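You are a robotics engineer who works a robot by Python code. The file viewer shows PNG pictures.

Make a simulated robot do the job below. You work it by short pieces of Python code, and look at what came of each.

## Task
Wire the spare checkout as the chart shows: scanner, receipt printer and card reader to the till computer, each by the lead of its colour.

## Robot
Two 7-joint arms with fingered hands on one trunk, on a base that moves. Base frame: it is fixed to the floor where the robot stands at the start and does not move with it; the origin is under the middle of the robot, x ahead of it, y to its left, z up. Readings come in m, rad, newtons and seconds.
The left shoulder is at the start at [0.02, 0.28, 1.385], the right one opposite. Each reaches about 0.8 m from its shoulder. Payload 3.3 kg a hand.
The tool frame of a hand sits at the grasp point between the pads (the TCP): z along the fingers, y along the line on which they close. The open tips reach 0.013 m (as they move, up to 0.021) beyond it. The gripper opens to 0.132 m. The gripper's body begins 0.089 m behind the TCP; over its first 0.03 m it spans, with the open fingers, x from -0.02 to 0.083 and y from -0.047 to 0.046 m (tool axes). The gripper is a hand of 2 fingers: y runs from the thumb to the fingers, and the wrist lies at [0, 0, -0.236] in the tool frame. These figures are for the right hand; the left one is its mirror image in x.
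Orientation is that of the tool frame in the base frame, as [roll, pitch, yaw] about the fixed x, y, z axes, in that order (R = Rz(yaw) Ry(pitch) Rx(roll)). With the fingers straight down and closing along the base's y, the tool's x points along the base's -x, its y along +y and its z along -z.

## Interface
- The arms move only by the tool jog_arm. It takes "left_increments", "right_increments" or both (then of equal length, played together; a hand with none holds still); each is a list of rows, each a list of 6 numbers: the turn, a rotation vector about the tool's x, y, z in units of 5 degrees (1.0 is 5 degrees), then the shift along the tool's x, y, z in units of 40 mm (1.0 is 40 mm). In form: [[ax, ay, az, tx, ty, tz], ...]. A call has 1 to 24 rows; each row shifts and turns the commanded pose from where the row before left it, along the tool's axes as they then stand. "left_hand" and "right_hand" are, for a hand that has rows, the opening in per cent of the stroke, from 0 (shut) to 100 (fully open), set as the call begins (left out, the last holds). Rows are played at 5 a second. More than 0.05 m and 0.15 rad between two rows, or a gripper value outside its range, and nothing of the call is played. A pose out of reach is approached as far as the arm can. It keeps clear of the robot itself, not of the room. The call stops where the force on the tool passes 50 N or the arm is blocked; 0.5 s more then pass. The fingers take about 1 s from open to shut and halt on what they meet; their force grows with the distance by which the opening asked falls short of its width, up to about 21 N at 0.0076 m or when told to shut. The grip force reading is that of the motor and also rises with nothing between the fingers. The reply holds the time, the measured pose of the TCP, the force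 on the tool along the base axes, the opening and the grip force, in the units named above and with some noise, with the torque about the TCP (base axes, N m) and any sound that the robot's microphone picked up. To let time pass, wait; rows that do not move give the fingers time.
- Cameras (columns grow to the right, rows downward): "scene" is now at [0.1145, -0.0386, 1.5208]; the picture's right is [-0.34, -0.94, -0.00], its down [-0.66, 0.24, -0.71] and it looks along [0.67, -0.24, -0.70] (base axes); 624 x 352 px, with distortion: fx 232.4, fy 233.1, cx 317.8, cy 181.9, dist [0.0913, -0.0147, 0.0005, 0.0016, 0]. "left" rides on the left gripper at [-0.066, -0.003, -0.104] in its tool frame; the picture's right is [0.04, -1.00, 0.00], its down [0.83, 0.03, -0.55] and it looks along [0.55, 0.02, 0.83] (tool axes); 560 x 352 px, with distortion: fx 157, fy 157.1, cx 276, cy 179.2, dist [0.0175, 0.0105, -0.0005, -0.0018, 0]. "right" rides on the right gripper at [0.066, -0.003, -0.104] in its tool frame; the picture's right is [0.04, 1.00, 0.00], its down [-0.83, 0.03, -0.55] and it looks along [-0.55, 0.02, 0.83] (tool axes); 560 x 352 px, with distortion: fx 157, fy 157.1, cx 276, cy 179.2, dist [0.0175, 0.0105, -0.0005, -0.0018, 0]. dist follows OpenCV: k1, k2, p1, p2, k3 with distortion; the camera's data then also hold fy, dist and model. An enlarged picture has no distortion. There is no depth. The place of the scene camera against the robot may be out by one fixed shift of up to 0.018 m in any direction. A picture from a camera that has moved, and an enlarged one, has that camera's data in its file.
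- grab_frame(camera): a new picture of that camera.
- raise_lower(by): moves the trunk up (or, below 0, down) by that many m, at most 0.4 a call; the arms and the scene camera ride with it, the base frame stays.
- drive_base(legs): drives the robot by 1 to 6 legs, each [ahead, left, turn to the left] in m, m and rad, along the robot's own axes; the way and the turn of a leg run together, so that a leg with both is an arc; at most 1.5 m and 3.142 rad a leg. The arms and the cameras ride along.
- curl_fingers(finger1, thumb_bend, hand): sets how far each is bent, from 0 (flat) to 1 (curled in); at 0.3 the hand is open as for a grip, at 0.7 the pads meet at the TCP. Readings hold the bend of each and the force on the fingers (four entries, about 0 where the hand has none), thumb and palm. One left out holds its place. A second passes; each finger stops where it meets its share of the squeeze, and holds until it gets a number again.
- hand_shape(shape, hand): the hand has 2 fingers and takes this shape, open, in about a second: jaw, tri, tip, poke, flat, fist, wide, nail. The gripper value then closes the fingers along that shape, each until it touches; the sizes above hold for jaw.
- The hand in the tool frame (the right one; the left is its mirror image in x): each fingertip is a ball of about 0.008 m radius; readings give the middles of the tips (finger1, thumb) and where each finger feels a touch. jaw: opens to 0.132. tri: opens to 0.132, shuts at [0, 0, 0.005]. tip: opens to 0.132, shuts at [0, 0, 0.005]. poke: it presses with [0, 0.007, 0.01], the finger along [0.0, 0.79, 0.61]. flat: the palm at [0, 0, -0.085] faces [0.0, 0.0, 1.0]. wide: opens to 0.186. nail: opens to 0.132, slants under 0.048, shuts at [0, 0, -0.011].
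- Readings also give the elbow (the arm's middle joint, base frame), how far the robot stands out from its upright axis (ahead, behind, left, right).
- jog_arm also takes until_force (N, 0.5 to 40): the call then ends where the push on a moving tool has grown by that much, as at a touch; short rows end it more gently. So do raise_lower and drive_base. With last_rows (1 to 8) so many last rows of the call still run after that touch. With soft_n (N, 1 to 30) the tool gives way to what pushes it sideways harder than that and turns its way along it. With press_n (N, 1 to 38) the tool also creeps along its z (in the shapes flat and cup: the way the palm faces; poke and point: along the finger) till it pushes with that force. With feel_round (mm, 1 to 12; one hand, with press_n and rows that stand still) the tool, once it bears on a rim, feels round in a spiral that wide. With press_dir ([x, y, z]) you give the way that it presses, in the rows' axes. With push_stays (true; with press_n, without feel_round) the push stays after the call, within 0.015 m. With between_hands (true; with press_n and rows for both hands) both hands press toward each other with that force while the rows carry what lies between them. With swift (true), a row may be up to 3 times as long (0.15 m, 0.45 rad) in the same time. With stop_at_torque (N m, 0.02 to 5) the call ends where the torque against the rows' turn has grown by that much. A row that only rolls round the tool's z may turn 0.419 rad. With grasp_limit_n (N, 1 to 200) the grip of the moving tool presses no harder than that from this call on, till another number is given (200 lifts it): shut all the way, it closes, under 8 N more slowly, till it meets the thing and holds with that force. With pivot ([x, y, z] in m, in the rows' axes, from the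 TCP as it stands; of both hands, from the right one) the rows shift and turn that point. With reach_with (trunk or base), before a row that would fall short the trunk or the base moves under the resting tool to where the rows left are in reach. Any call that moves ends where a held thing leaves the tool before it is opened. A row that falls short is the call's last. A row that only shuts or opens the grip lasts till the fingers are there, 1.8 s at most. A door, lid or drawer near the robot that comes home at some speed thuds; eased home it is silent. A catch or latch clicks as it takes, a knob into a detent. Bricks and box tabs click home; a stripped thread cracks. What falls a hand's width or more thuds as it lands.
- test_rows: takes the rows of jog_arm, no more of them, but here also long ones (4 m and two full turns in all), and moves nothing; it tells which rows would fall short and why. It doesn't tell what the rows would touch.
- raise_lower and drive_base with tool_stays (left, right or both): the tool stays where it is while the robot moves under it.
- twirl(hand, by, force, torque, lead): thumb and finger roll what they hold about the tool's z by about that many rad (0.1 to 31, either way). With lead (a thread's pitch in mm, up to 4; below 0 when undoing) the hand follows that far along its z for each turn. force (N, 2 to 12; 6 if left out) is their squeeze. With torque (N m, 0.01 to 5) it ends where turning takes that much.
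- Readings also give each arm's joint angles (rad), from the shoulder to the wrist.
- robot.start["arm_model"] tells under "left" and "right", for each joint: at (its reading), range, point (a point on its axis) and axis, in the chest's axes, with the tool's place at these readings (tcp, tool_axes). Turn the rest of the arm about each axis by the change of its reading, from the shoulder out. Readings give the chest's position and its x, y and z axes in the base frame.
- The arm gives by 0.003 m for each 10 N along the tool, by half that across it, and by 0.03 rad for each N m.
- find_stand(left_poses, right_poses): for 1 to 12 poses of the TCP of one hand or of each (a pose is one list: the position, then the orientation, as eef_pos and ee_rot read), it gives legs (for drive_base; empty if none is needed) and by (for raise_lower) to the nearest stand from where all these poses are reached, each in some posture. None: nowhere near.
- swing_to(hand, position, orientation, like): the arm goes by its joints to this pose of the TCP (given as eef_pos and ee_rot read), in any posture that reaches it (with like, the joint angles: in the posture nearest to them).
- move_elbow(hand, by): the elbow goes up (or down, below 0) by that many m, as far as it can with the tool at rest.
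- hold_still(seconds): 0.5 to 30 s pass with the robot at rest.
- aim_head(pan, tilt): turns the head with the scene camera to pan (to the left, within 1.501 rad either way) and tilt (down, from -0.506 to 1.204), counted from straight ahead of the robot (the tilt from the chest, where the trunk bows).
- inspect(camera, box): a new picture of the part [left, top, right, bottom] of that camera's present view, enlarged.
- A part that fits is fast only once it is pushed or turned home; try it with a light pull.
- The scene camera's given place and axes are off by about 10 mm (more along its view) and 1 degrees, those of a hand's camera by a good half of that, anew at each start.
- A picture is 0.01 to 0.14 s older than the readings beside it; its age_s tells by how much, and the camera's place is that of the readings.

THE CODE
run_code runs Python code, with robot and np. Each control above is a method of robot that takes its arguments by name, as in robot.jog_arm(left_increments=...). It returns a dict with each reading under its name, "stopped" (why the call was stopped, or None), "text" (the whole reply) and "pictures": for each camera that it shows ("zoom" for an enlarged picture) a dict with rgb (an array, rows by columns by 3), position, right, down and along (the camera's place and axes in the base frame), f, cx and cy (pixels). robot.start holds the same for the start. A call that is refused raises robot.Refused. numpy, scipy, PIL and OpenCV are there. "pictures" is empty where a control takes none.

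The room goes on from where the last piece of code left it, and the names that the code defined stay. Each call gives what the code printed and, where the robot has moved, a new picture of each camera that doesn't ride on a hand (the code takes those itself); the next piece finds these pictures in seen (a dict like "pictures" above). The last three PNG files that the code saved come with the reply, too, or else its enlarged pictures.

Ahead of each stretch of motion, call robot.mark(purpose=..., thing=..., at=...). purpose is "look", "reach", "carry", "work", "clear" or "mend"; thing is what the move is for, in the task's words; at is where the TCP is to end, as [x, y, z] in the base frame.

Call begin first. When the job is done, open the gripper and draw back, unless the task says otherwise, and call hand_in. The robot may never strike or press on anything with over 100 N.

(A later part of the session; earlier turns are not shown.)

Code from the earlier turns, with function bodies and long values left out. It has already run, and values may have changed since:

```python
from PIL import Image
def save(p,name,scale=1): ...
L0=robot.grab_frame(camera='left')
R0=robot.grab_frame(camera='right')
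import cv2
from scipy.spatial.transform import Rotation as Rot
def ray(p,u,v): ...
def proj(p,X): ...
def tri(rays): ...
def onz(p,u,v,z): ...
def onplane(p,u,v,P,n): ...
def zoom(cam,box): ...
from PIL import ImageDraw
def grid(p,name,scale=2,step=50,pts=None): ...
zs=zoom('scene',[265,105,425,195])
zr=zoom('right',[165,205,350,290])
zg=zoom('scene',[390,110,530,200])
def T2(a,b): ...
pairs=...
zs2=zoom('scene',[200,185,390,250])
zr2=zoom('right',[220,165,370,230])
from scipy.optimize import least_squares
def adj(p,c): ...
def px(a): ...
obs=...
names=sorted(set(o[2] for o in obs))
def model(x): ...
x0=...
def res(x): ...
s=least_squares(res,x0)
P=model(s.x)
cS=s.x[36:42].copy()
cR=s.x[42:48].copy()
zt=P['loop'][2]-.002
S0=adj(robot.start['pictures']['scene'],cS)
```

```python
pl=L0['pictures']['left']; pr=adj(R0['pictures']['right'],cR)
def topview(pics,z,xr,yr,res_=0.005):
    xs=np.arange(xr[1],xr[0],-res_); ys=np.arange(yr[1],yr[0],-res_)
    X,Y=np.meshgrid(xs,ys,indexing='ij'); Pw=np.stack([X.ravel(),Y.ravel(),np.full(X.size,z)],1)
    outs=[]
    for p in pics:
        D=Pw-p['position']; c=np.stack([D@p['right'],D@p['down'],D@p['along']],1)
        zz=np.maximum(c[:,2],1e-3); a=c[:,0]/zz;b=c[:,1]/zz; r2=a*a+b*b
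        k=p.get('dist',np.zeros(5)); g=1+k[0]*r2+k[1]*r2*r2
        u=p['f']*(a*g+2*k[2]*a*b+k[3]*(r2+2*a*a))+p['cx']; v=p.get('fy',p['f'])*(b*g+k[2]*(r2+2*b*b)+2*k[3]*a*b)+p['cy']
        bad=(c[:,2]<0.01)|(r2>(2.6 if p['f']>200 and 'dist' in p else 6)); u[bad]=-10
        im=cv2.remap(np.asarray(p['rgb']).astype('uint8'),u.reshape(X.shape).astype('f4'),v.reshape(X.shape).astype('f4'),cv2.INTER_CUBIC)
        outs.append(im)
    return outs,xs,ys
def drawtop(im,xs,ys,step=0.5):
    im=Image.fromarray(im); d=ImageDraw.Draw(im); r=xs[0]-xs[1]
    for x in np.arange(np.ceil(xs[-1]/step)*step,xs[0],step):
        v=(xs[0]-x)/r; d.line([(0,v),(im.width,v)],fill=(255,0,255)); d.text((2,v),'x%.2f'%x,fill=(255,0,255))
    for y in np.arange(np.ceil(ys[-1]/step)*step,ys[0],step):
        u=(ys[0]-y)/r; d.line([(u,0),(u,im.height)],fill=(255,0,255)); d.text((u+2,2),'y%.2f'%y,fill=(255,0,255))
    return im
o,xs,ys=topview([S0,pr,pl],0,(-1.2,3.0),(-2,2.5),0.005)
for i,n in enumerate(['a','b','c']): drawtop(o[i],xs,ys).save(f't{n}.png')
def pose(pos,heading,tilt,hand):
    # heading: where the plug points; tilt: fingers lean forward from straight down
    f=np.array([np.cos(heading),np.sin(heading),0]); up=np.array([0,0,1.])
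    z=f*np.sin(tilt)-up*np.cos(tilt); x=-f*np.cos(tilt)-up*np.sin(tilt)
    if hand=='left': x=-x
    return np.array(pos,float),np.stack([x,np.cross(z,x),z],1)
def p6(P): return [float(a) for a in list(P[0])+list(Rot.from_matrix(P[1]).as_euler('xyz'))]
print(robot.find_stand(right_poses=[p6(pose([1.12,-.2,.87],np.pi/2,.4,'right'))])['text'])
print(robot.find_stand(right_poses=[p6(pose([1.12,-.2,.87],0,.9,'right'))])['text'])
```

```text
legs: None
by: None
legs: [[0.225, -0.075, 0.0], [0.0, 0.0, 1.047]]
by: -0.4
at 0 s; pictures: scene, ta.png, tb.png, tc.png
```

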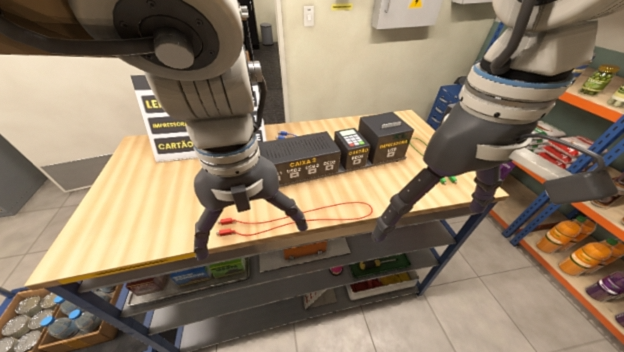

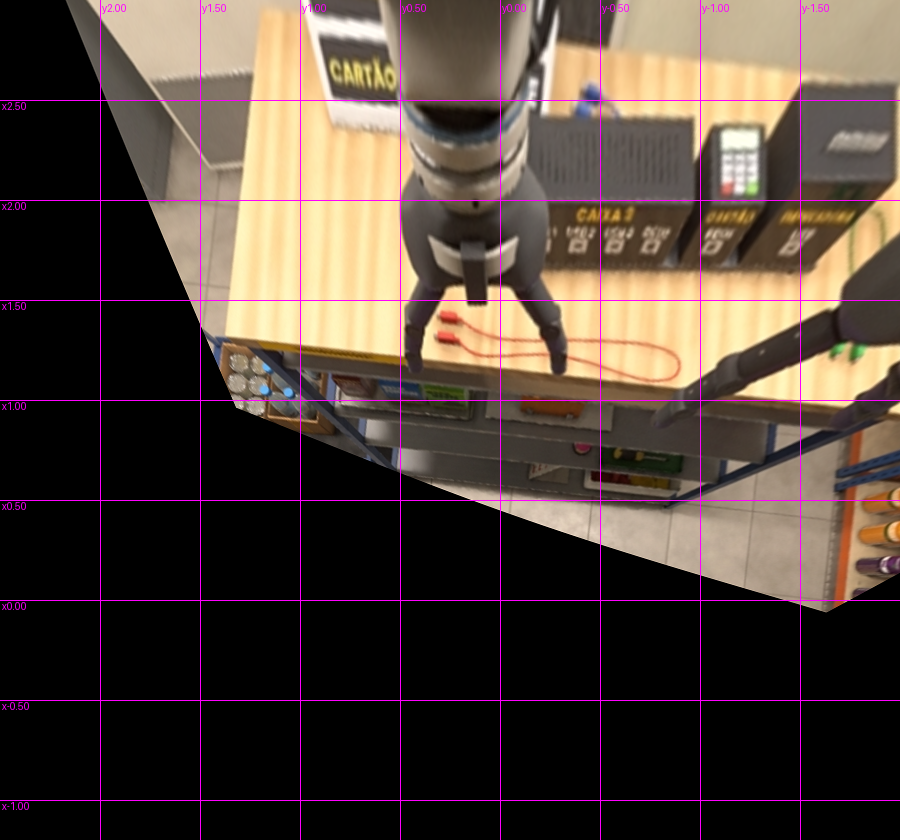

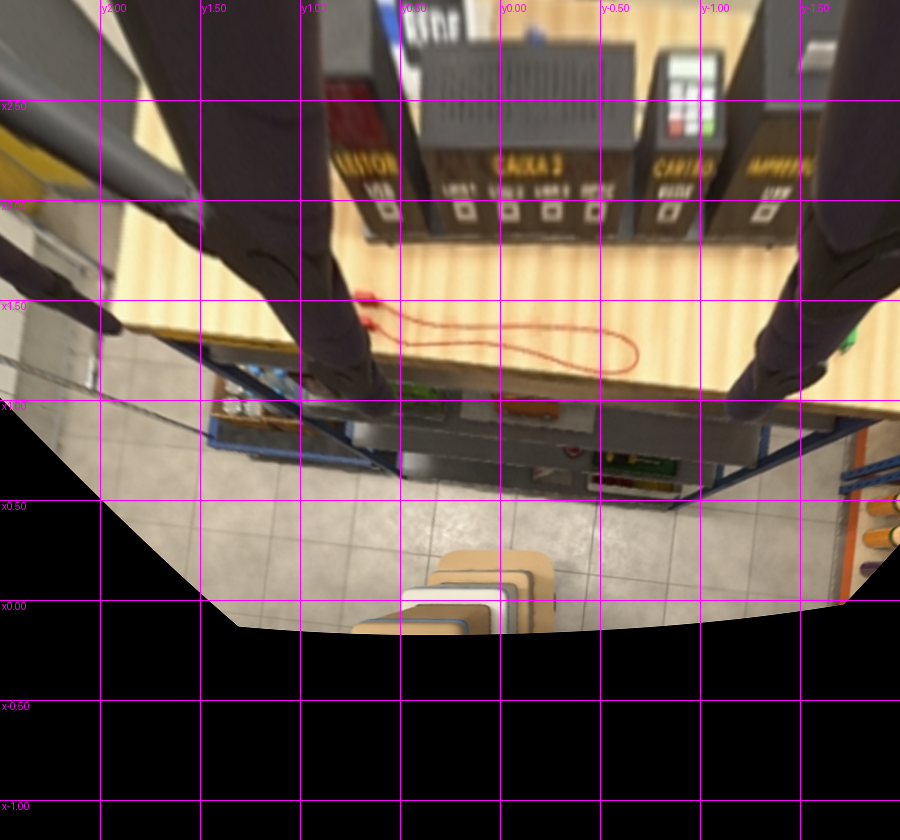

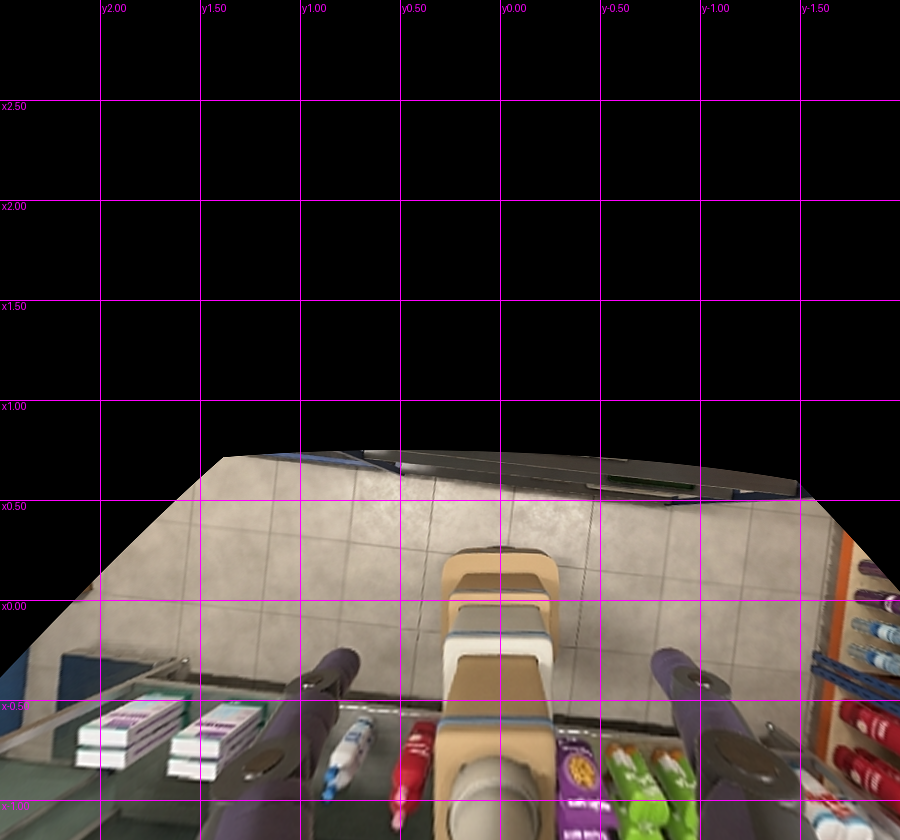

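```python
AM=robot.start['arm_model']
def fk(hand,q,full=False):
    m=AM[hand]; R=np.eye(3); t=np.zeros(3); pts=[];axs=[]
    for i in range(7):
        a=np.array(m['axis'][i]);a=a/np.linalg.norm(a); p=np.array(m['point'][i])
        pts.append(R@p+t); axs.append(R@a)
        Ri=Rot.from_rotvec(a*(q[i]-m['at'][i])).as_matrix()
        t=t+R@(p-Ri@p); R=R@Ri
    T=R@np.array(m['tcp'])+t; A=R@np.array(m['tool_axes']).T
    return (T,A,np.array(pts),np.array(axs)) if full else (T,A)
def chest(stand):
    x,y,h,z=stand; R=Rot.from_euler('z',h).as_matrix()
    return np.array([x,y,0])+R@np.array([0.006,-0.002,z]),R
def ik(hand,P,stand,q0,it=80,margin=0.03):
    c,Rc=chest(stand); Tp=Rc.T@(P[0]-c); Ap=Rc.T@P[1]
    rg=np.array(AM[hand]['range']); lo=rg[:,0]+margin; hi=rg[:,1]-margin
    q=np.clip(np.array(q0,float),lo,hi)
    for k in range(it):
        T,A,pts,axs=fk(hand,q,True)
        e=np.r_[Tp-T,0.3*Rot.from_matrix(Ap@A.T).as_rotvec()]
        if np.linalg.norm(e)<3e-4: break
        J=np.vstack([np.cross(axs,T-pts).T,0.3*axs.T]); free=np.ones(7,bool)
        for _ in range(3):
            Jf=J*free; dq=Jf.T@np.linalg.solve(Jf@Jf.T+4e-4*np.eye(6),e)
            b=((q<=lo+1e-9)&(dq<0))|((q>=hi-1e-9)&(dq>0))
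            if not b.any(): break
            free&=~b
        dq*=min(1,0.4/np.abs(dq).max()); q=np.clip(q+dq,lo,hi)
    return q,np.linalg.norm(e)
rng=np.random.default_rng(0)
def ikall(hand,P,stand,n=8):
    rg=np.array(AM[hand]['range']); out=[]
    for i in range(n):
        q0=np.array([rng.uniform(.3,2.2),rng.uniform(0,1.2),rng.uniform(-2,0),rng.uniform(.5,2),rng.uniform(-1,0),rng.uniform(-.5,.5),rng.uniform(-2.5,2.5)])
        q,e=ik(hand,P,stand,q0,50); out.append((e,q))
    out.sort(key=lambda a:a[0]); return out
for hand in ['right','left']:
  for x in [1.05,1.09,1.12]:
    for tl in [0,.3]:
        print(hand,x,tl,robot.find_stand(**{hand+'_poses':[p6(pose([x,-.2,.87],np.pi/2,tl,hand))]})['text'].replace('\n',' '))
print(robot.find_stand(right_poses=[p6(pose([1.2,-.2,.87],np.pi,.3,'right'))])['text'])
for zc in [1.1,1.2,1.3]:
    for d in [.45,.5,.55,.6]:
        o=ikall('right',pose([.28+d,-.1+.1,.87],np.pi/2,.3,'right'),(0,-.1,np.pi/2,zc),4)
        print(zc,d,round(o[0][0],4),o[0][1])
```

```text
right 1.05 0 legs: None by: None
right 1.05 0.3 legs: None by: None
right 1.09 0 legs: None by: None
right 1.09 0.3 legs: None by: None
right 1.12 0 legs: None by: None
right 1.12 0.3 legs: None by: None
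left 1.05 0 legs: None by: None
left 1.05 0.3 legs: None by: None
left 1.09 0 legs: None by: None
left 1.09 0.3 legs: None by: None
left 1.12 0 legs: None by: None
left 1.12 0.3 legs: None by: None
legs: None
by: None
1.1 0.45 0.0 [ 1.091   2.1088 -1.2911  1.2804 -1.2725  0.4716 -0.6998]
1.1 0.5 0.0002 [ 0.6878  1.9317 -1.196   0.8269 -1.191   0.7633 -0.8706]
1.1 0.55 0.0002 [ 0.0086  1.761  -1.1319  0.4044 -0.5852  1.3095 -0.4876]
1.1 0.6 0.0333 [ 0.2895  1.3319  1.6142  0.4649 -0.1843 -1.7557 -2.972 ]
1.2 0.45 0.0001 [ 0.7487  2.0359 -1.7106  1.3974 -0.3925  0.578  -0.2875]
1.2 0.5 0.0 [ 0.9818  1.8543 -1.7459  0.9428 -0.7284  0.7357 -0.5941]
1.2 0.55 0.0002 [ 2.9281  1.6145  2.1762  0.3069 -0.2743  1.2143 -0.2824]
1.2 0.6 0.0431 [ 1.3651  1.588  -2.5356  0.3716 -0.2671  1.1508 -0.2566]
1.3 0.45 0.0001 [-0.8413  1.0692  0.9299  0.8542 -1.2465  0.0114 -1.15  ]
1.3 0.5 0.0001 [-0.2082  1.3346 -1.611   0.3092  0.8586  0.8179  0.7124]
1.3 0.55 0.0264 [ 0.0654  1.2439 -1.3118  0.0778 -0.0202  1.1512 -0.1221]
1.3 0.6 0.0812 [ 0.2158  1.2652 -1.4181  0.0649 -0.0641  1.1402 -0.1684]
at 0 s; pictures: scene
```

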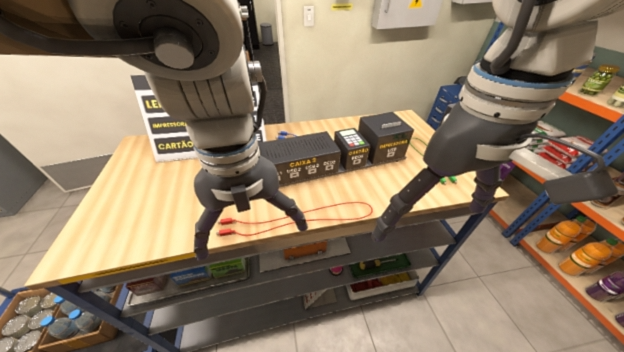

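```python
ST=dict(robot.start)
def upd(r):
    global ST
    for k,v in r.items():
        if k!='pictures': ST[k]=v
    return r
def cur(h): return np.array(ST[h+'_eef_pos'],float),Rot.from_euler('xyz',ST[h+'_ee_rot']).as_matrix()
def interp(A,B,s):
    rv=Rot.from_matrix(A[1].T@B[1]).as_rotvec()
    return A[0]+(B[0]-A[0])*s,A[1]@Rot.from_rotvec(rv*s).as_matrix()
def rows_of(poses):
    out=[]
    for A,B in zip(poses[:-1],poses[1:]):
        out.append([float(a) for a in np.r_[Rot.from_matrix(A[1].T@B[1]).as_rotvec()/np.radians(5),A[1].T@(B[0]-A[0])/0.04]])
    return out
def path(way,v=0.04,w=0.13,n=None,smooth=0,ease=True):
    # dense polyline, corners rounded, then sampled with eased ends
    dense=[way[0]]
    for A,B in zip(way[:-1],way[1:]):
        L=max(np.linalg.norm(B[0]-A[0])/v,Rot.from_matrix(A[1].T@B[1]).magnitude()/w); m=max(2,int(np.ceil(L*10)))
        dense+=[interp(A,B,(i+1)/m) for i in range(m)]
    Pp=np.array([d[0] for d in dense])
    for _ in range(smooth): Pp[1:-1]=(Pp[:-2]+Pp[1:-1]*2+Pp[2:])/4
    dense=[(p,d[1]) for p,d in zip(Pp,dense)]
    s=np.r_[0,np.cumsum([max(np.linalg.norm(B[0]-A[0])/v,Rot.from_matrix(A[1].T@B[1]).magnitude()/w,1e-9) for A,B in zip(dense[:-1],dense[1:])])]
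    if n is None: n=max(1,int(np.ceil(s[-1]+(1 if ease and s[-1]>2 else 0))))
    wt=np.ones(n)
    if ease and n>3: wt[0]=wt[-1]=.5
    tt=np.r_[0,np.cumsum(wt)]/wt.sum()*s[-1]; out=[]
    for t in tt:
        i=min(np.searchsorted(s,t,side='right')-1,len(s)-2); out.append(interp(dense[i],dense[i+1],(t-s[i])/(s[i+1]-s[i])))
    return out
def brief(r,hs=('left','right')):
    print('t',r.get('t'),'stopped',r.get('stopped'),'base',r.get('robot x, y, heading'),'chest z',r['chest position'][2])
    for h in hs: print(h,'pos',r[h+'_eef_pos'],'rot',r[h+'_ee_rot'],'F',r[h+'_contact_force'],'w',r[h+'_width'],'gf',r[h+'_gripper_force'],'\n   q',r[h+'_joint angles'],'elbow',r[h+'_elbow'])
    known=set(robot.start.keys())
    extra=[l for l in r['text'].split('\n') if l.split(':')[0] not in known]
    if extra: print('  NOTE',extra)
def move(h,way,grip=None,v=0.04,w=0.13,smooth=0,still=0,test=False,n=None,ease=True,**kw):
    rows=rows_of(path([cur(h)]+list(way),v,w,n=n,smooth=smooth,ease=ease))+[[0.]*6]*still
    if test:
        rr=rows if len(rows)<=24 else rows_of(path([cur(h)]+list(way),v,w,n=24,smooth=smooth))
        print(len(rows),'rows:',robot.test_rows(**{h+'_increments':rr})['text']); return
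    k=int(np.ceil(len(rows)/24)); m=int(np.ceil(len(rows)/k))
    for i in range(0,len(rows),m):
        a={h+'_increments':rows[i:i+m]}
        if grip is not None: a[h+'_hand']=grip
        r=upd(robot.jog_arm(**a,**kw))
        if r['stopped']: break
    return r
def mark(p,t,at): robot.mark(purpose=p,thing=t,at=[float(a) for a in at])
Lp=(np.array([0.28,0.36,1.19]),cur('left')[1])
move('left',[Lp],test=True)
mark('look','chart',Lp[0])
r=move('left',[Lp]); brief(r); print(r['pictures'].keys())
S1=robot.grab_frame(camera='scene')['pictures']['scene']
zc=zoom('scene',[120,65,290,170]); grid(zc,'z0.png',1.6)
z1a=zoom('scene',[195,120,355,210]); grid(z1a,'z1.png')
z1b=zoom('scene',[205,195,305,251]); grid(z1b,'z2.png')
```

```text
11 rows: every row is in reach
left fingertips at the last pose, as now bent (base frame): [[0.277, 0.436, 1.185], [0.277, 0.287, 1.185]]
t 3.3 stopped None base [-0.0004, 0.0005, -0.002] chest z 1.3845
left pos [0.276, 0.3604, 1.1905] rot [3.141, -0.001, 3.141] F [-0.1, 0.0, -0.8] w 0.1318 gf 0.1 
   q [2.519, 1.016, -2.246, 2.34, -1.379, 0.44, -1.937] elbow [0.1344, 0.5159, 1.5123]
right pos [0.2557, -0.2336, 1.2569] rot [3.141, -0.001, 3.14] F [0.0, 0.1, 0.8] w 0.1321 gf 0.0 
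   q [2.372, 0.682, -1.676, 2.379, -1.379, 0.716, 1.737] elbow [0.1915, -0.4457, 1.5571]
  NOTE ["left joints allow a turn about the tool's z of: [1.047, -4.887]"]
dict_keys([])
at 3 s; pictures: scene, z0.png, z1.png, z2.png
```

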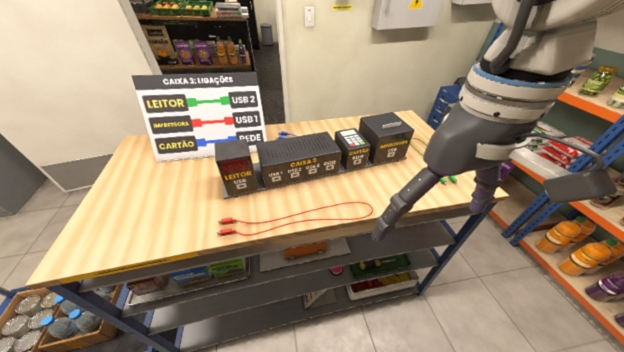

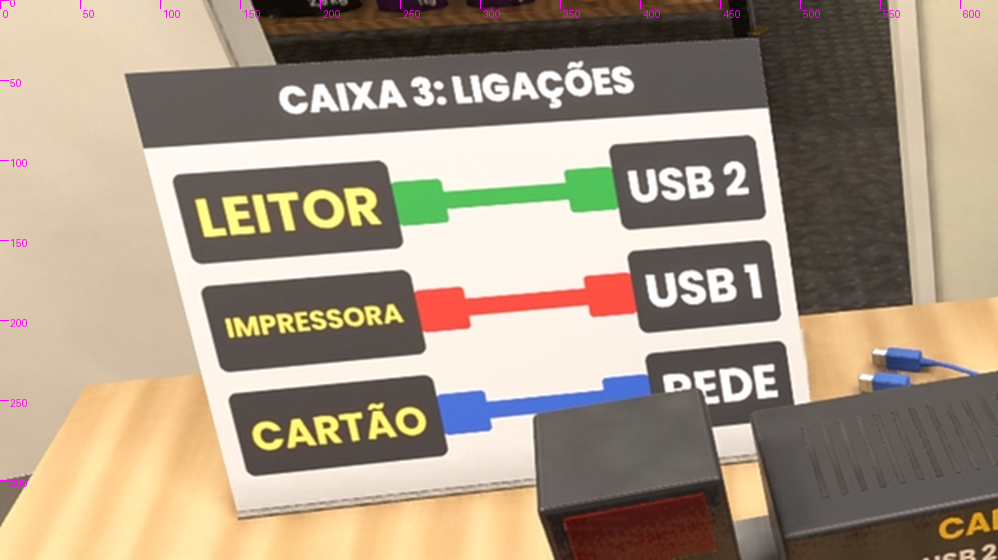

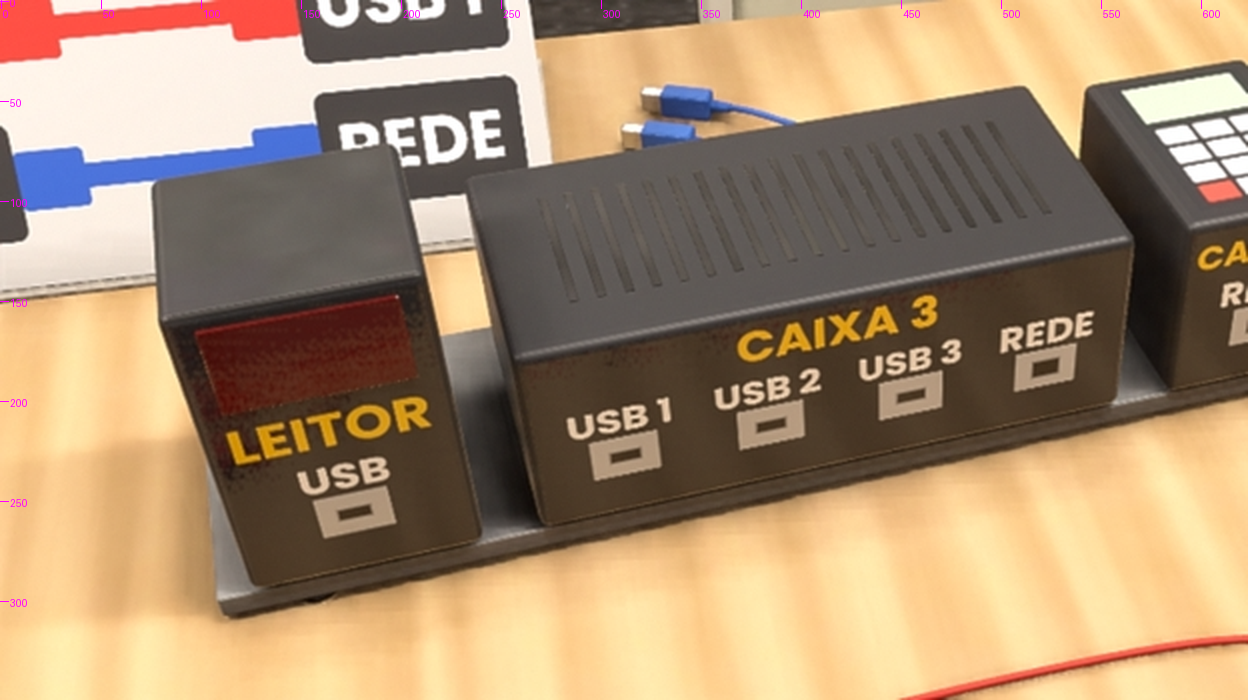

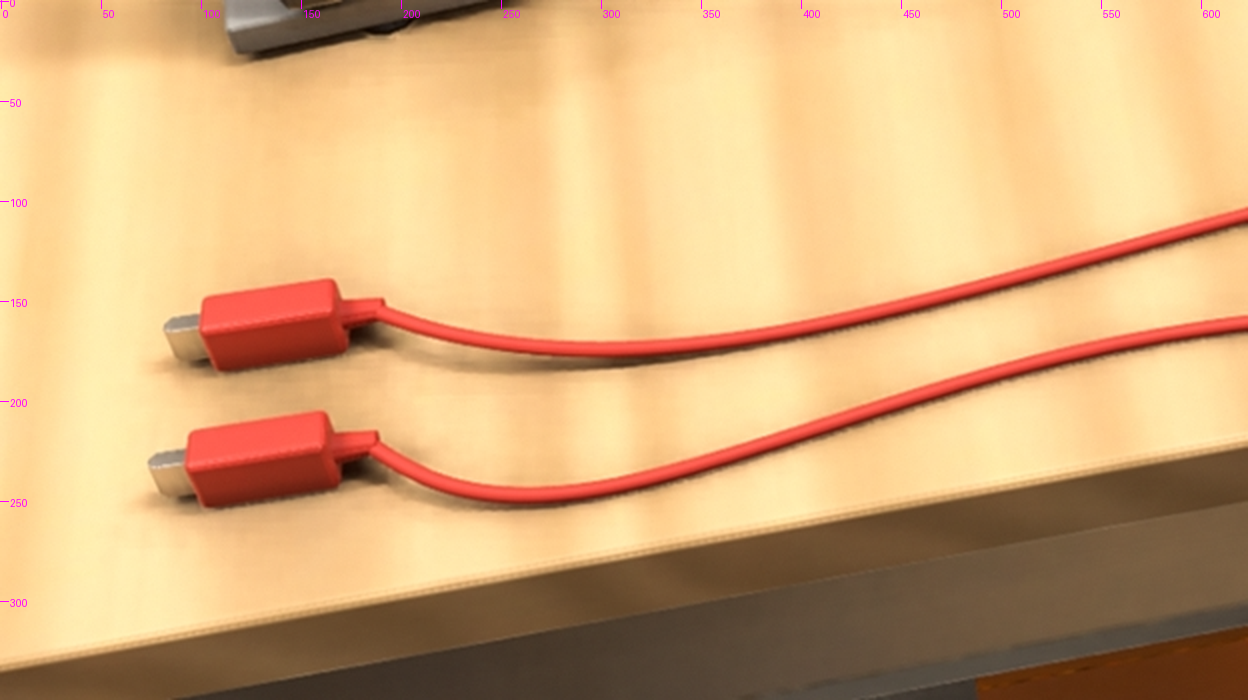

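```python
p=adj(z1b,cS)
def height(p,uvb,uvt,z0):
    B=onz(p,*px(uvb),z0); o,d=ray(p,*px(uvt)); X,e=tri([(o,d),(B,np.array([0,0,1.]))]); return B,X[2]-z0,e
B,h,e=height(p,(203,507),(186,467),zt); print(B,h,e)
B2,h2,e=height(p,(340,487),(329,444),zt); print(B2,h2,e,np.linalg.norm(B2-B))
top=[onz(p,*px(uv),zt+h) for uv in [(189,431),(326,411),(329,444),(186,467)]]
print(np.array(top),np.linalg.norm(top[0]-top[3]),np.linalg.norm(top[1]-top[2]))
B,h,e=height(p,(162,496),(148,464),zt+.003); print('shell h',h, np.linalg.norm(onz(p,*px((152,453)),zt+.016)-onz(p,*px((148,464)),zt+.016)))
za=zoom('scene',[270,150,345,192]); grid(za,'z0.png')
zb=zoom('scene',[262,120,322,154]); grid(zb,'z1.png')
zc=zoom('scene',[420,160,480,194]); grid(zc,'z2.png')
```

```text
[0.6194 0.1135 0.8606] 0.017612174438044526 [np.float64(0.0002025272674670823), np.float64(0.00020252726746705185)]
[0.6143 0.0797 0.8606] 0.01814872779288601 [np.float64(0.000737668651049597), np.float64(0.0007376686510495887)] 0.034179568751770625
[[0.6306 0.1118 0.8782]
 [0.6258 0.0782 0.8782]
 [0.6151 0.0783 0.8782]
 [0.6195 0.1131 0.8782]] 0.011194822538156277 0.010697886120672627
shell h 0.014032048462621183 0.003331069542976067
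at 3 s; pictures: z0.png, z1.png, z2.png
```

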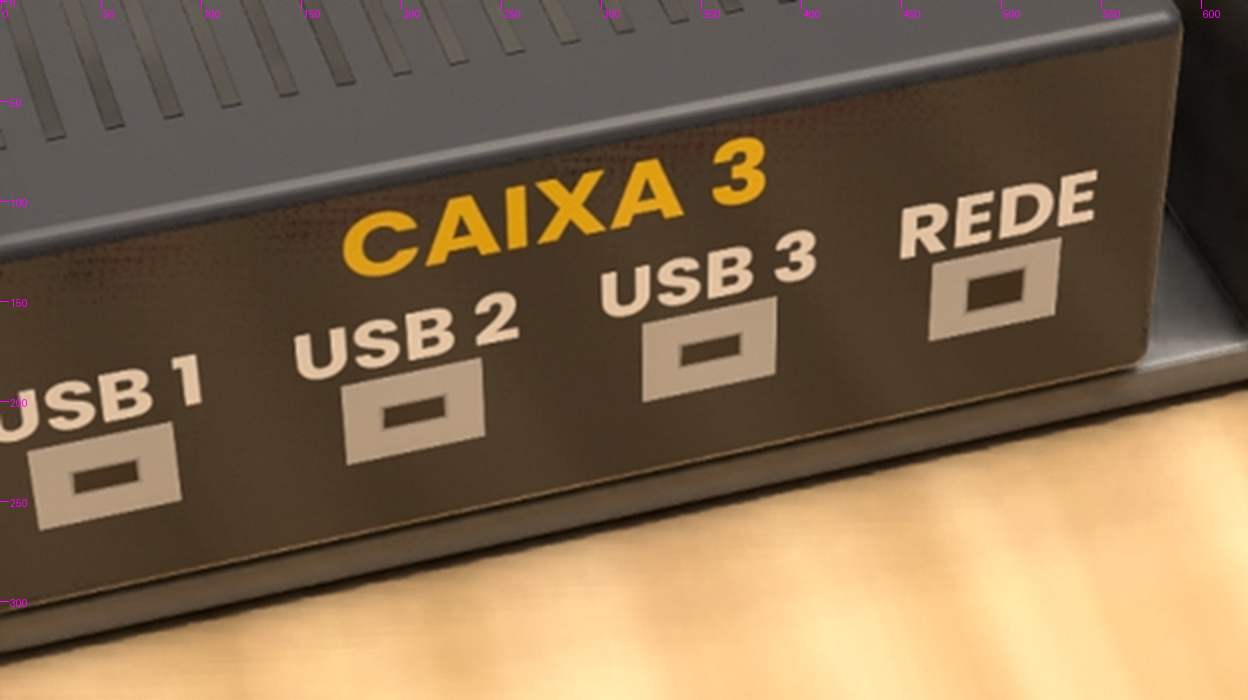

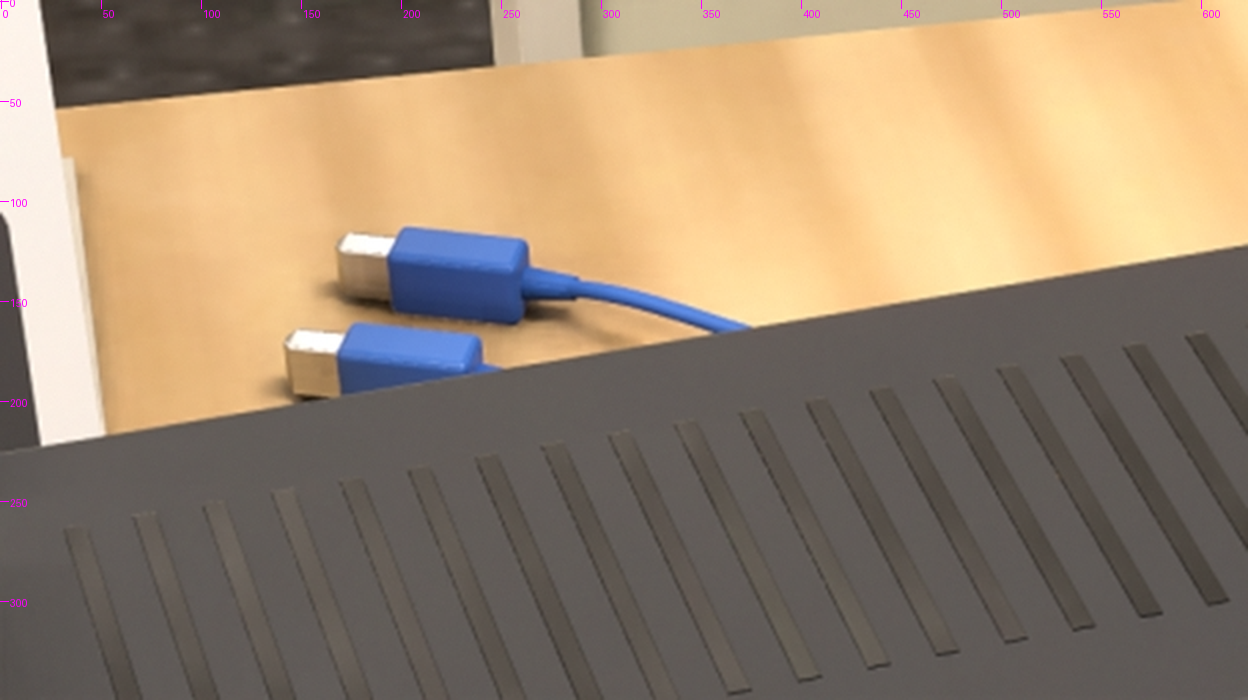

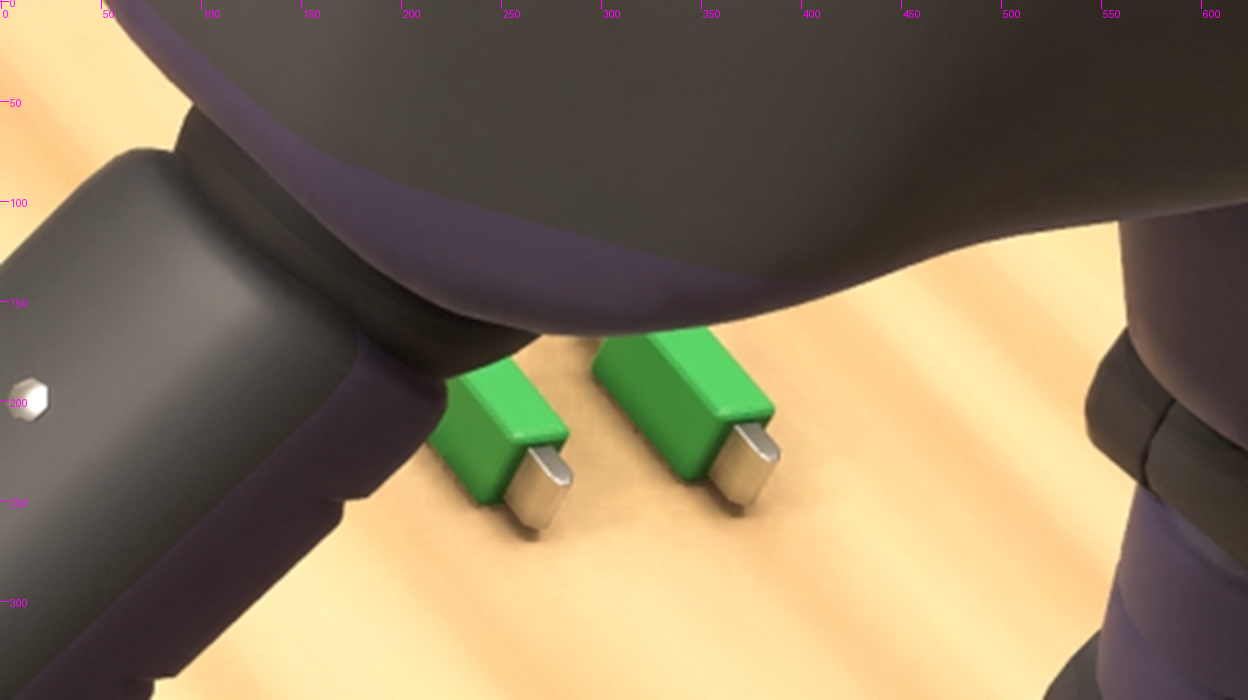

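```python
TILT=np.radians(22)
def track(hand,way,stand,q0,n=30):
    q=np.array(q0); worst=0; qs=[]
    for P_ in path(way,n=n,ease=False):
        q,e=ik(hand,P_,stand,q,30); worst=max(worst,e); qs.append(q)
    return q,worst
hd=np.radians(83)
for stand in [(.24,.08,0,1.385),(.24,.08,0,1.3),(.24,.08,0,1.22),(.24,0,0,1.3),(.24,0,0,1.22),(.24,.15,0,1.3)]:
    q=np.array(ST['right_joint angles']); c,Rc=chest(stand); T,A=fk('right',q); A0=(c+Rc@T,Rc@A)
    W=[A0,pose([.66,.09,.87],hd,TILT,'right'),pose([.745,-.10,.915],0,TILT,'right'),pose([.62,.1,.87],hd,TILT,'right')]
    print(stand)
    for a,b in zip(W[:-1],W[1:]):
        q,e=track('right',[a,b],stand,q,15); print('  ',round(e,4),q, c+Rc@fk('right',q,True)[2][3])
```

```text
(0.24, 0.08, 0, 1.385)
   0.0002 [ 1.229  -0.1413 -2.2403  0.8258 -0.5104  0.2398 -0.248 ] [ 0.5247 -0.1373  1.275 ]
   0.0001 [ 1.252   0.275  -1.8407  1.1839 -0.8721 -0.4472  0.8403] [ 0.5327 -0.2531  1.29  ]
   0.0001 [ 1.2394 -0.0846 -2.1887  1.0664 -0.5291  0.0507 -0.1973] [ 0.5291 -0.1527  1.278 ]
(0.24, 0.08, 0, 1.3)
   0.0002 [ 1.4596 -0.0177 -2.1198  1.1928 -0.6371  0.1524 -0.1347] [ 0.549  -0.1709  1.2554]
   0.0002 [ 1.4915  0.3221 -1.883   1.4221 -1.0463 -0.3632  1.0725] [ 0.5448 -0.2668  1.2712]
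   0.0 [ 1.4517  0.0101 -2.0781  1.3778 -0.6658  0.0021 -0.0598] [ 0.5495 -0.1784  1.254 ]
(0.24, 0.08, 0, 1.22)
   0.0001 [ 1.6457  0.0457 -2.0286  1.3798 -0.7464  0.185  -0.0292] [ 0.5537 -0.1881  1.2317]
   0.0001 [ 1.7121  0.3377 -1.898   1.5524 -1.1576 -0.2178  1.207 ] [ 0.5435 -0.2712  1.2534]
   0.0 [ 1.6367  0.0633 -1.98    1.5544 -0.7811  0.0537  0.069 ] [ 0.5539 -0.1926  1.2303]
(0.24, 0, 0, 1.3)
   0.0002 [ 1.4215 -0.3259 -2.2176  0.8407 -0.6133  0.3121 -0.04  ] [ 0.5249 -0.1656  1.2453]
   0.0001 [ 1.479   0.0623 -1.8793  1.2246 -1.0924 -0.3319  1.1559] [ 0.552  -0.2714  1.267 ]
   0.0001 [ 1.4337 -0.2846 -2.139   1.0615 -0.6522  0.1344  0.0237] [ 0.5299 -0.1756  1.2498]
(0.24, 0, 0, 1.22)
   0.0002 [ 1.6381 -0.2452 -2.0956  1.082  -0.7065  0.3088  0.0569] [ 0.5384 -0.1857  1.2266]
   0.0002 [ 1.698   0.0791 -1.8863  1.3648 -1.1906 -0.18    1.2919] [ 0.5526 -0.2763  1.2507]
   0.0001 [ 1.6397 -0.223  -2.0249  1.2645 -0.7488  0.1644  0.1403] [ 0.5401 -0.1909  1.229 ]
(0.24, 0.15, 0, 1.3)
   0.0001 [ 1.4644  0.2119 -2.0847  1.3672 -0.6531  0.1027 -0.2452] [ 0.5485 -0.1673  1.2578]
   0.0001 [ 1.4938  0.5303 -1.8858  1.505  -0.9886 -0.3547  0.9327] [ 0.525  -0.2542  1.2733]
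   0.0 [ 1.4502  0.2451 -2.0545  1.5514 -0.6747 -0.0436 -0.1699] [ 0.5466 -0.1765  1.2546]
at 3 s; pictures: none, as the robot has not moved
```

```python
R1=robot.grab_frame(camera='right')['pictures']['right']
# sharp views of all sockets and room features from the start place, kept for later triangulation
zA=[zoom('scene',b) for b in ([225,150,329,209],[305,135,409,194],[270,0,374,59])]
mark('reach','red lead',[0.486,-0.154,1.177])
r=upd(robot.drive_base(legs=[[0.23,0.08,0.0]])); brief(r)
r=upd(robot.raise_lower(by=-0.08)); brief(r); print(r['stands out'])
S2=robot.grab_frame(camera='scene')['pictures']['scene']; R2=robot.grab_frame(camera='right')['pictures']['right']
grid(S2,'s.png'); grid(R2,'r.png')
```

```text
t 5.7 stopped None base [0.2358, 0.0813, -0.001] chest z 1.3839
left pos [0.5048, 0.4408, 1.1911] rot [3.141, 0.001, 3.139] F [0.3, -0.4, 0.4] w 0.1318 gf 0.1 
   q [2.522, 1.019, -2.246, 2.346, -1.379, 0.442, -1.936] elbow [0.3664, 0.5953, 1.5126]
right pos [0.4841, -0.1556, 1.258] rot [3.141, 0.003, 3.14] F [0.6, -0.3, 0.5] w 0.1321 gf 0.0 
   q [2.375, 0.684, -1.672, 2.384, -1.377, 0.717, 1.742] elbow [0.4212, -0.3626, 1.5568]
t 7.2 stopped None base [0.2354, 0.0812, -0.001] chest z 1.3049
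left pos [0.5077, 0.4402, 1.1105] rot [-3.14, -0.001, 3.139] F [-0.1, 0.2, 0.1] w 0.1318 gf 0.1 
   q [2.429, 1.052, -2.108, 2.342, -1.463, 0.436, -1.941] elbow [0.3748, 0.5974, 1.4207]
right pos [0.4865, -0.1536, 1.177] rot [3.141, 0.001, 3.138] F [1.1, 1.0, -1.0] w 0.1321 gf 0.0 
   q [2.304, 0.686, -1.574, 2.382, -1.456, 0.716, 1.74] elbow [0.4341, -0.366, 1.4669]
[0.367, 0.299, 0.59, 0.501]
at 7 s; pictures: scene, s.png, r.png
```

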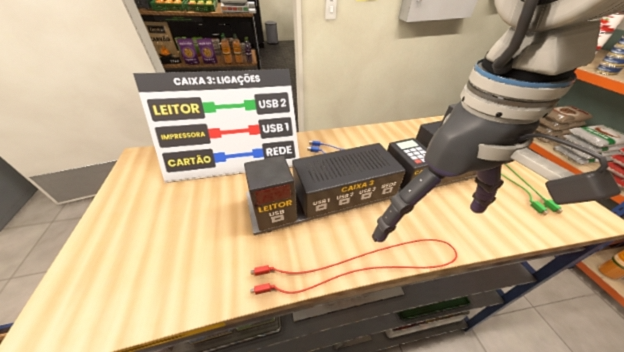

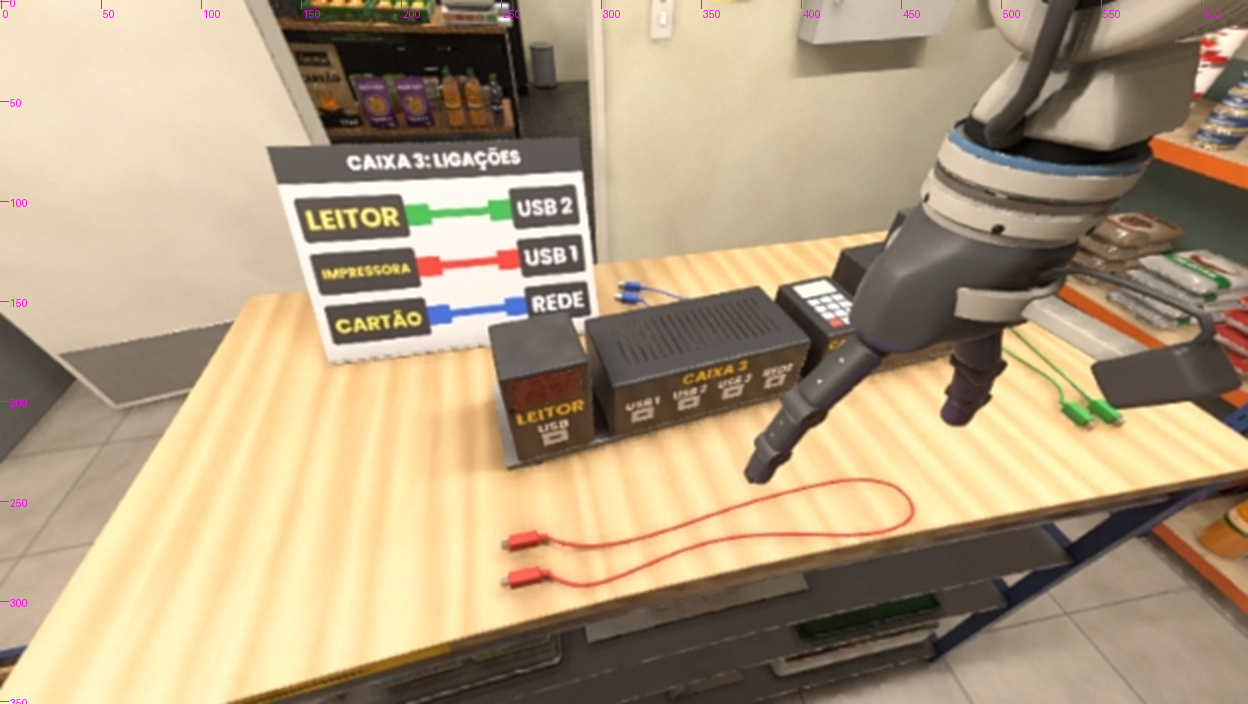

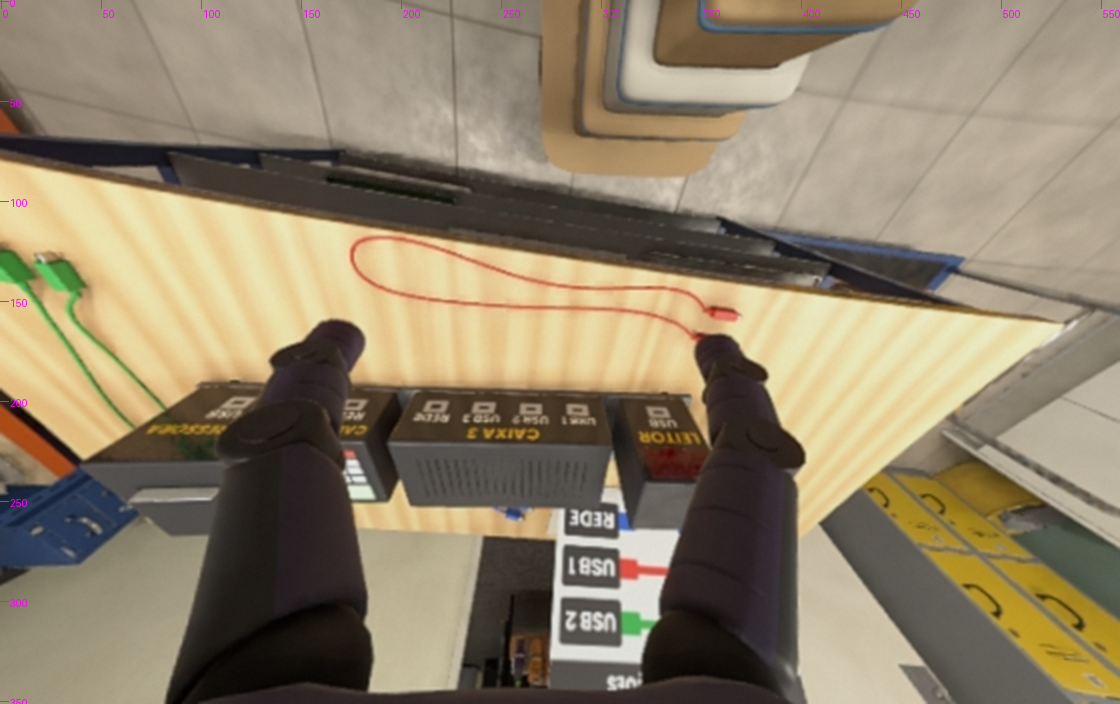

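```python
from scipy import ndimage as ndi
SOCK=['scan','usb1','usb2','usb3','rede','card','prn']
def findslot(p,X,dbg=None):
    c=proj(p,X)[0]; cor=proj(p,X+np.array([[0,.024,.02],[0,-.024,.02],[0,.024,-.02],[0,-.024,-.02]]))
    g=np.asarray(p['rgb']).astype(float).mean(2); H,W=g.shape
    x0,y0=np.floor(cor.min(0)).astype(int); x1,y1=np.ceil(cor.max(0)).astype(int)
    if not(3<c[0]<W-3 and 3<c[1]<H-3): return None
    x0=max(x0,0);y0=max(y0,0);x1=min(x1,W);y1=min(y1,H)
    sub=g[y0:y1,x0:x1]
    if min(sub.shape)<8: return None
    k=4; sub=cv2.resize(sub,None,fx=k,fy=k,interpolation=cv2.INTER_CUBIC)
    lo=np.percentile(sub,25); hi=np.percentile(sub,85); th=(lo+hi)/2
    lab,n=ndi.label(sub<th); best=None
    exp=cv2.contourArea(proj(p,X+np.array([[0,.007,.0035],[0,-.007,.0035],[0,-.007,-.0035],[0,.007,-.0035]])).astype('f4'))*k*k
    for i in range(1,n+1):
        m=lab==i
        if m[0].any() or m[-1].any() or m[:,0].any() or m[:,-1].any(): continue
        a=m.sum()
        if a<.4*exp or a>2.5*exp: continue
        yy,xx=np.nonzero(m); uv=np.array([(xx.mean()+.5)/k-.5+x0,(yy.mean()+.5)/k-.5+y0]); d=np.linalg.norm(uv-c)
        if best is None or d<best[0]: best=(d,uv,a/exp)
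    return None if best is None else best[1]
def zoomat(cam,full,pts,pad=8,minw=None):
    uv=proj(full,pts); c=(uv.min(0)+uv.max(0))/2; H,W=full['rgb'].shape[:2]
    w=max(np.ptp(uv[:,0])+2*pad,(np.ptp(uv[:,1])+2*pad)*W/H,minw or W/6); h=w*H/W
    l=np.clip(c[0]-w/2,0,W-w); t=np.clip(c[1]-h/2,0,H-h)
    return zoom(cam,[round(l),round(t),round(l+w),round(t+h)])
CAL={'scene':cS,'right':cR,'left':np.zeros(6)}
OBS=[]  # (camera, view id, picture, name, uv)
def addslots(cam,vid,p,which=SOCK):
    got=[]
    for k in which:
        uv=findslot(adj(p,CAL[cam]),P[k])
        if uv is not None:
            OBS.append((cam,vid,p,k,uv)); got.append((k,np.round(uv-proj(adj(p,CAL[cam]),P[k])[0],1).tolist()))
    print(cam,vid,got)
addslots('scene','s0',zA[0]); addslots('scene','s0',zA[1],['usb3','rede','card','prn']); addslots('right','r0',zr)
zS2=zoomat('scene',adj(S2,cS),[P['scan'],P['rede']],12); zR2=zoomat('right',adj(R2,cR),[P['scan'],P['rede']],12)
addslots('scene','s2',zS2,SOCK[:5]); addslots('right','r2',zR2,SOCK[:5])
zS2r=zoom('scene',[235,250,315,305]); grid(zS2r,'z0.png')
zS2b=zoom('scene',[290,125,370,170]); grid(zS2b,'z1.png')
zR2r=zoom('right',[325,135,385,180]); grid(zR2r,'z2.png')
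zR2b=zoom('right',[225,240,285,278])
zS2w=zoom('scene',[270,0,374,59])
```

```text
scene s0 [('scan', [-1.2, -1.1]), ('usb1', [0.7, -0.6]), ('usb2', [0.9, -0.2]), ('usb3', [1.2, 0.2])]
scene s0 [('usb3', [1.1, 0.1]), ('rede', [1.2, 0.5]), ('card', [0.5, 1.4]), ('prn', [1.1, 2.1])]
right r0 [('scan', [0.6, 0.5]), ('usb1', [0.2, 0.4]), ('usb2', [0.2, 0.3]), ('usb3', [0.2, 0.3]), ('rede', [0.0, 0.2]), ('card', [0.1, 0.1]), ('prn', [-1.0, -0.1])]
scene s2 [('scan', [17.3, 15.0]), ('usb1', [23.3, 13.3]), ('usb2', [25.4, 12.6])]
right r2 [('scan', [5.3, -10.5]), ('usb1', [-1.4, -11.2]), ('usb2', [-5.1, -11.6]), ('usb3', [-8.8, -12.0]), ('rede', [-12.6, -12.4])]
at 7 s; pictures: z0.png, z1.png, z2.png
```

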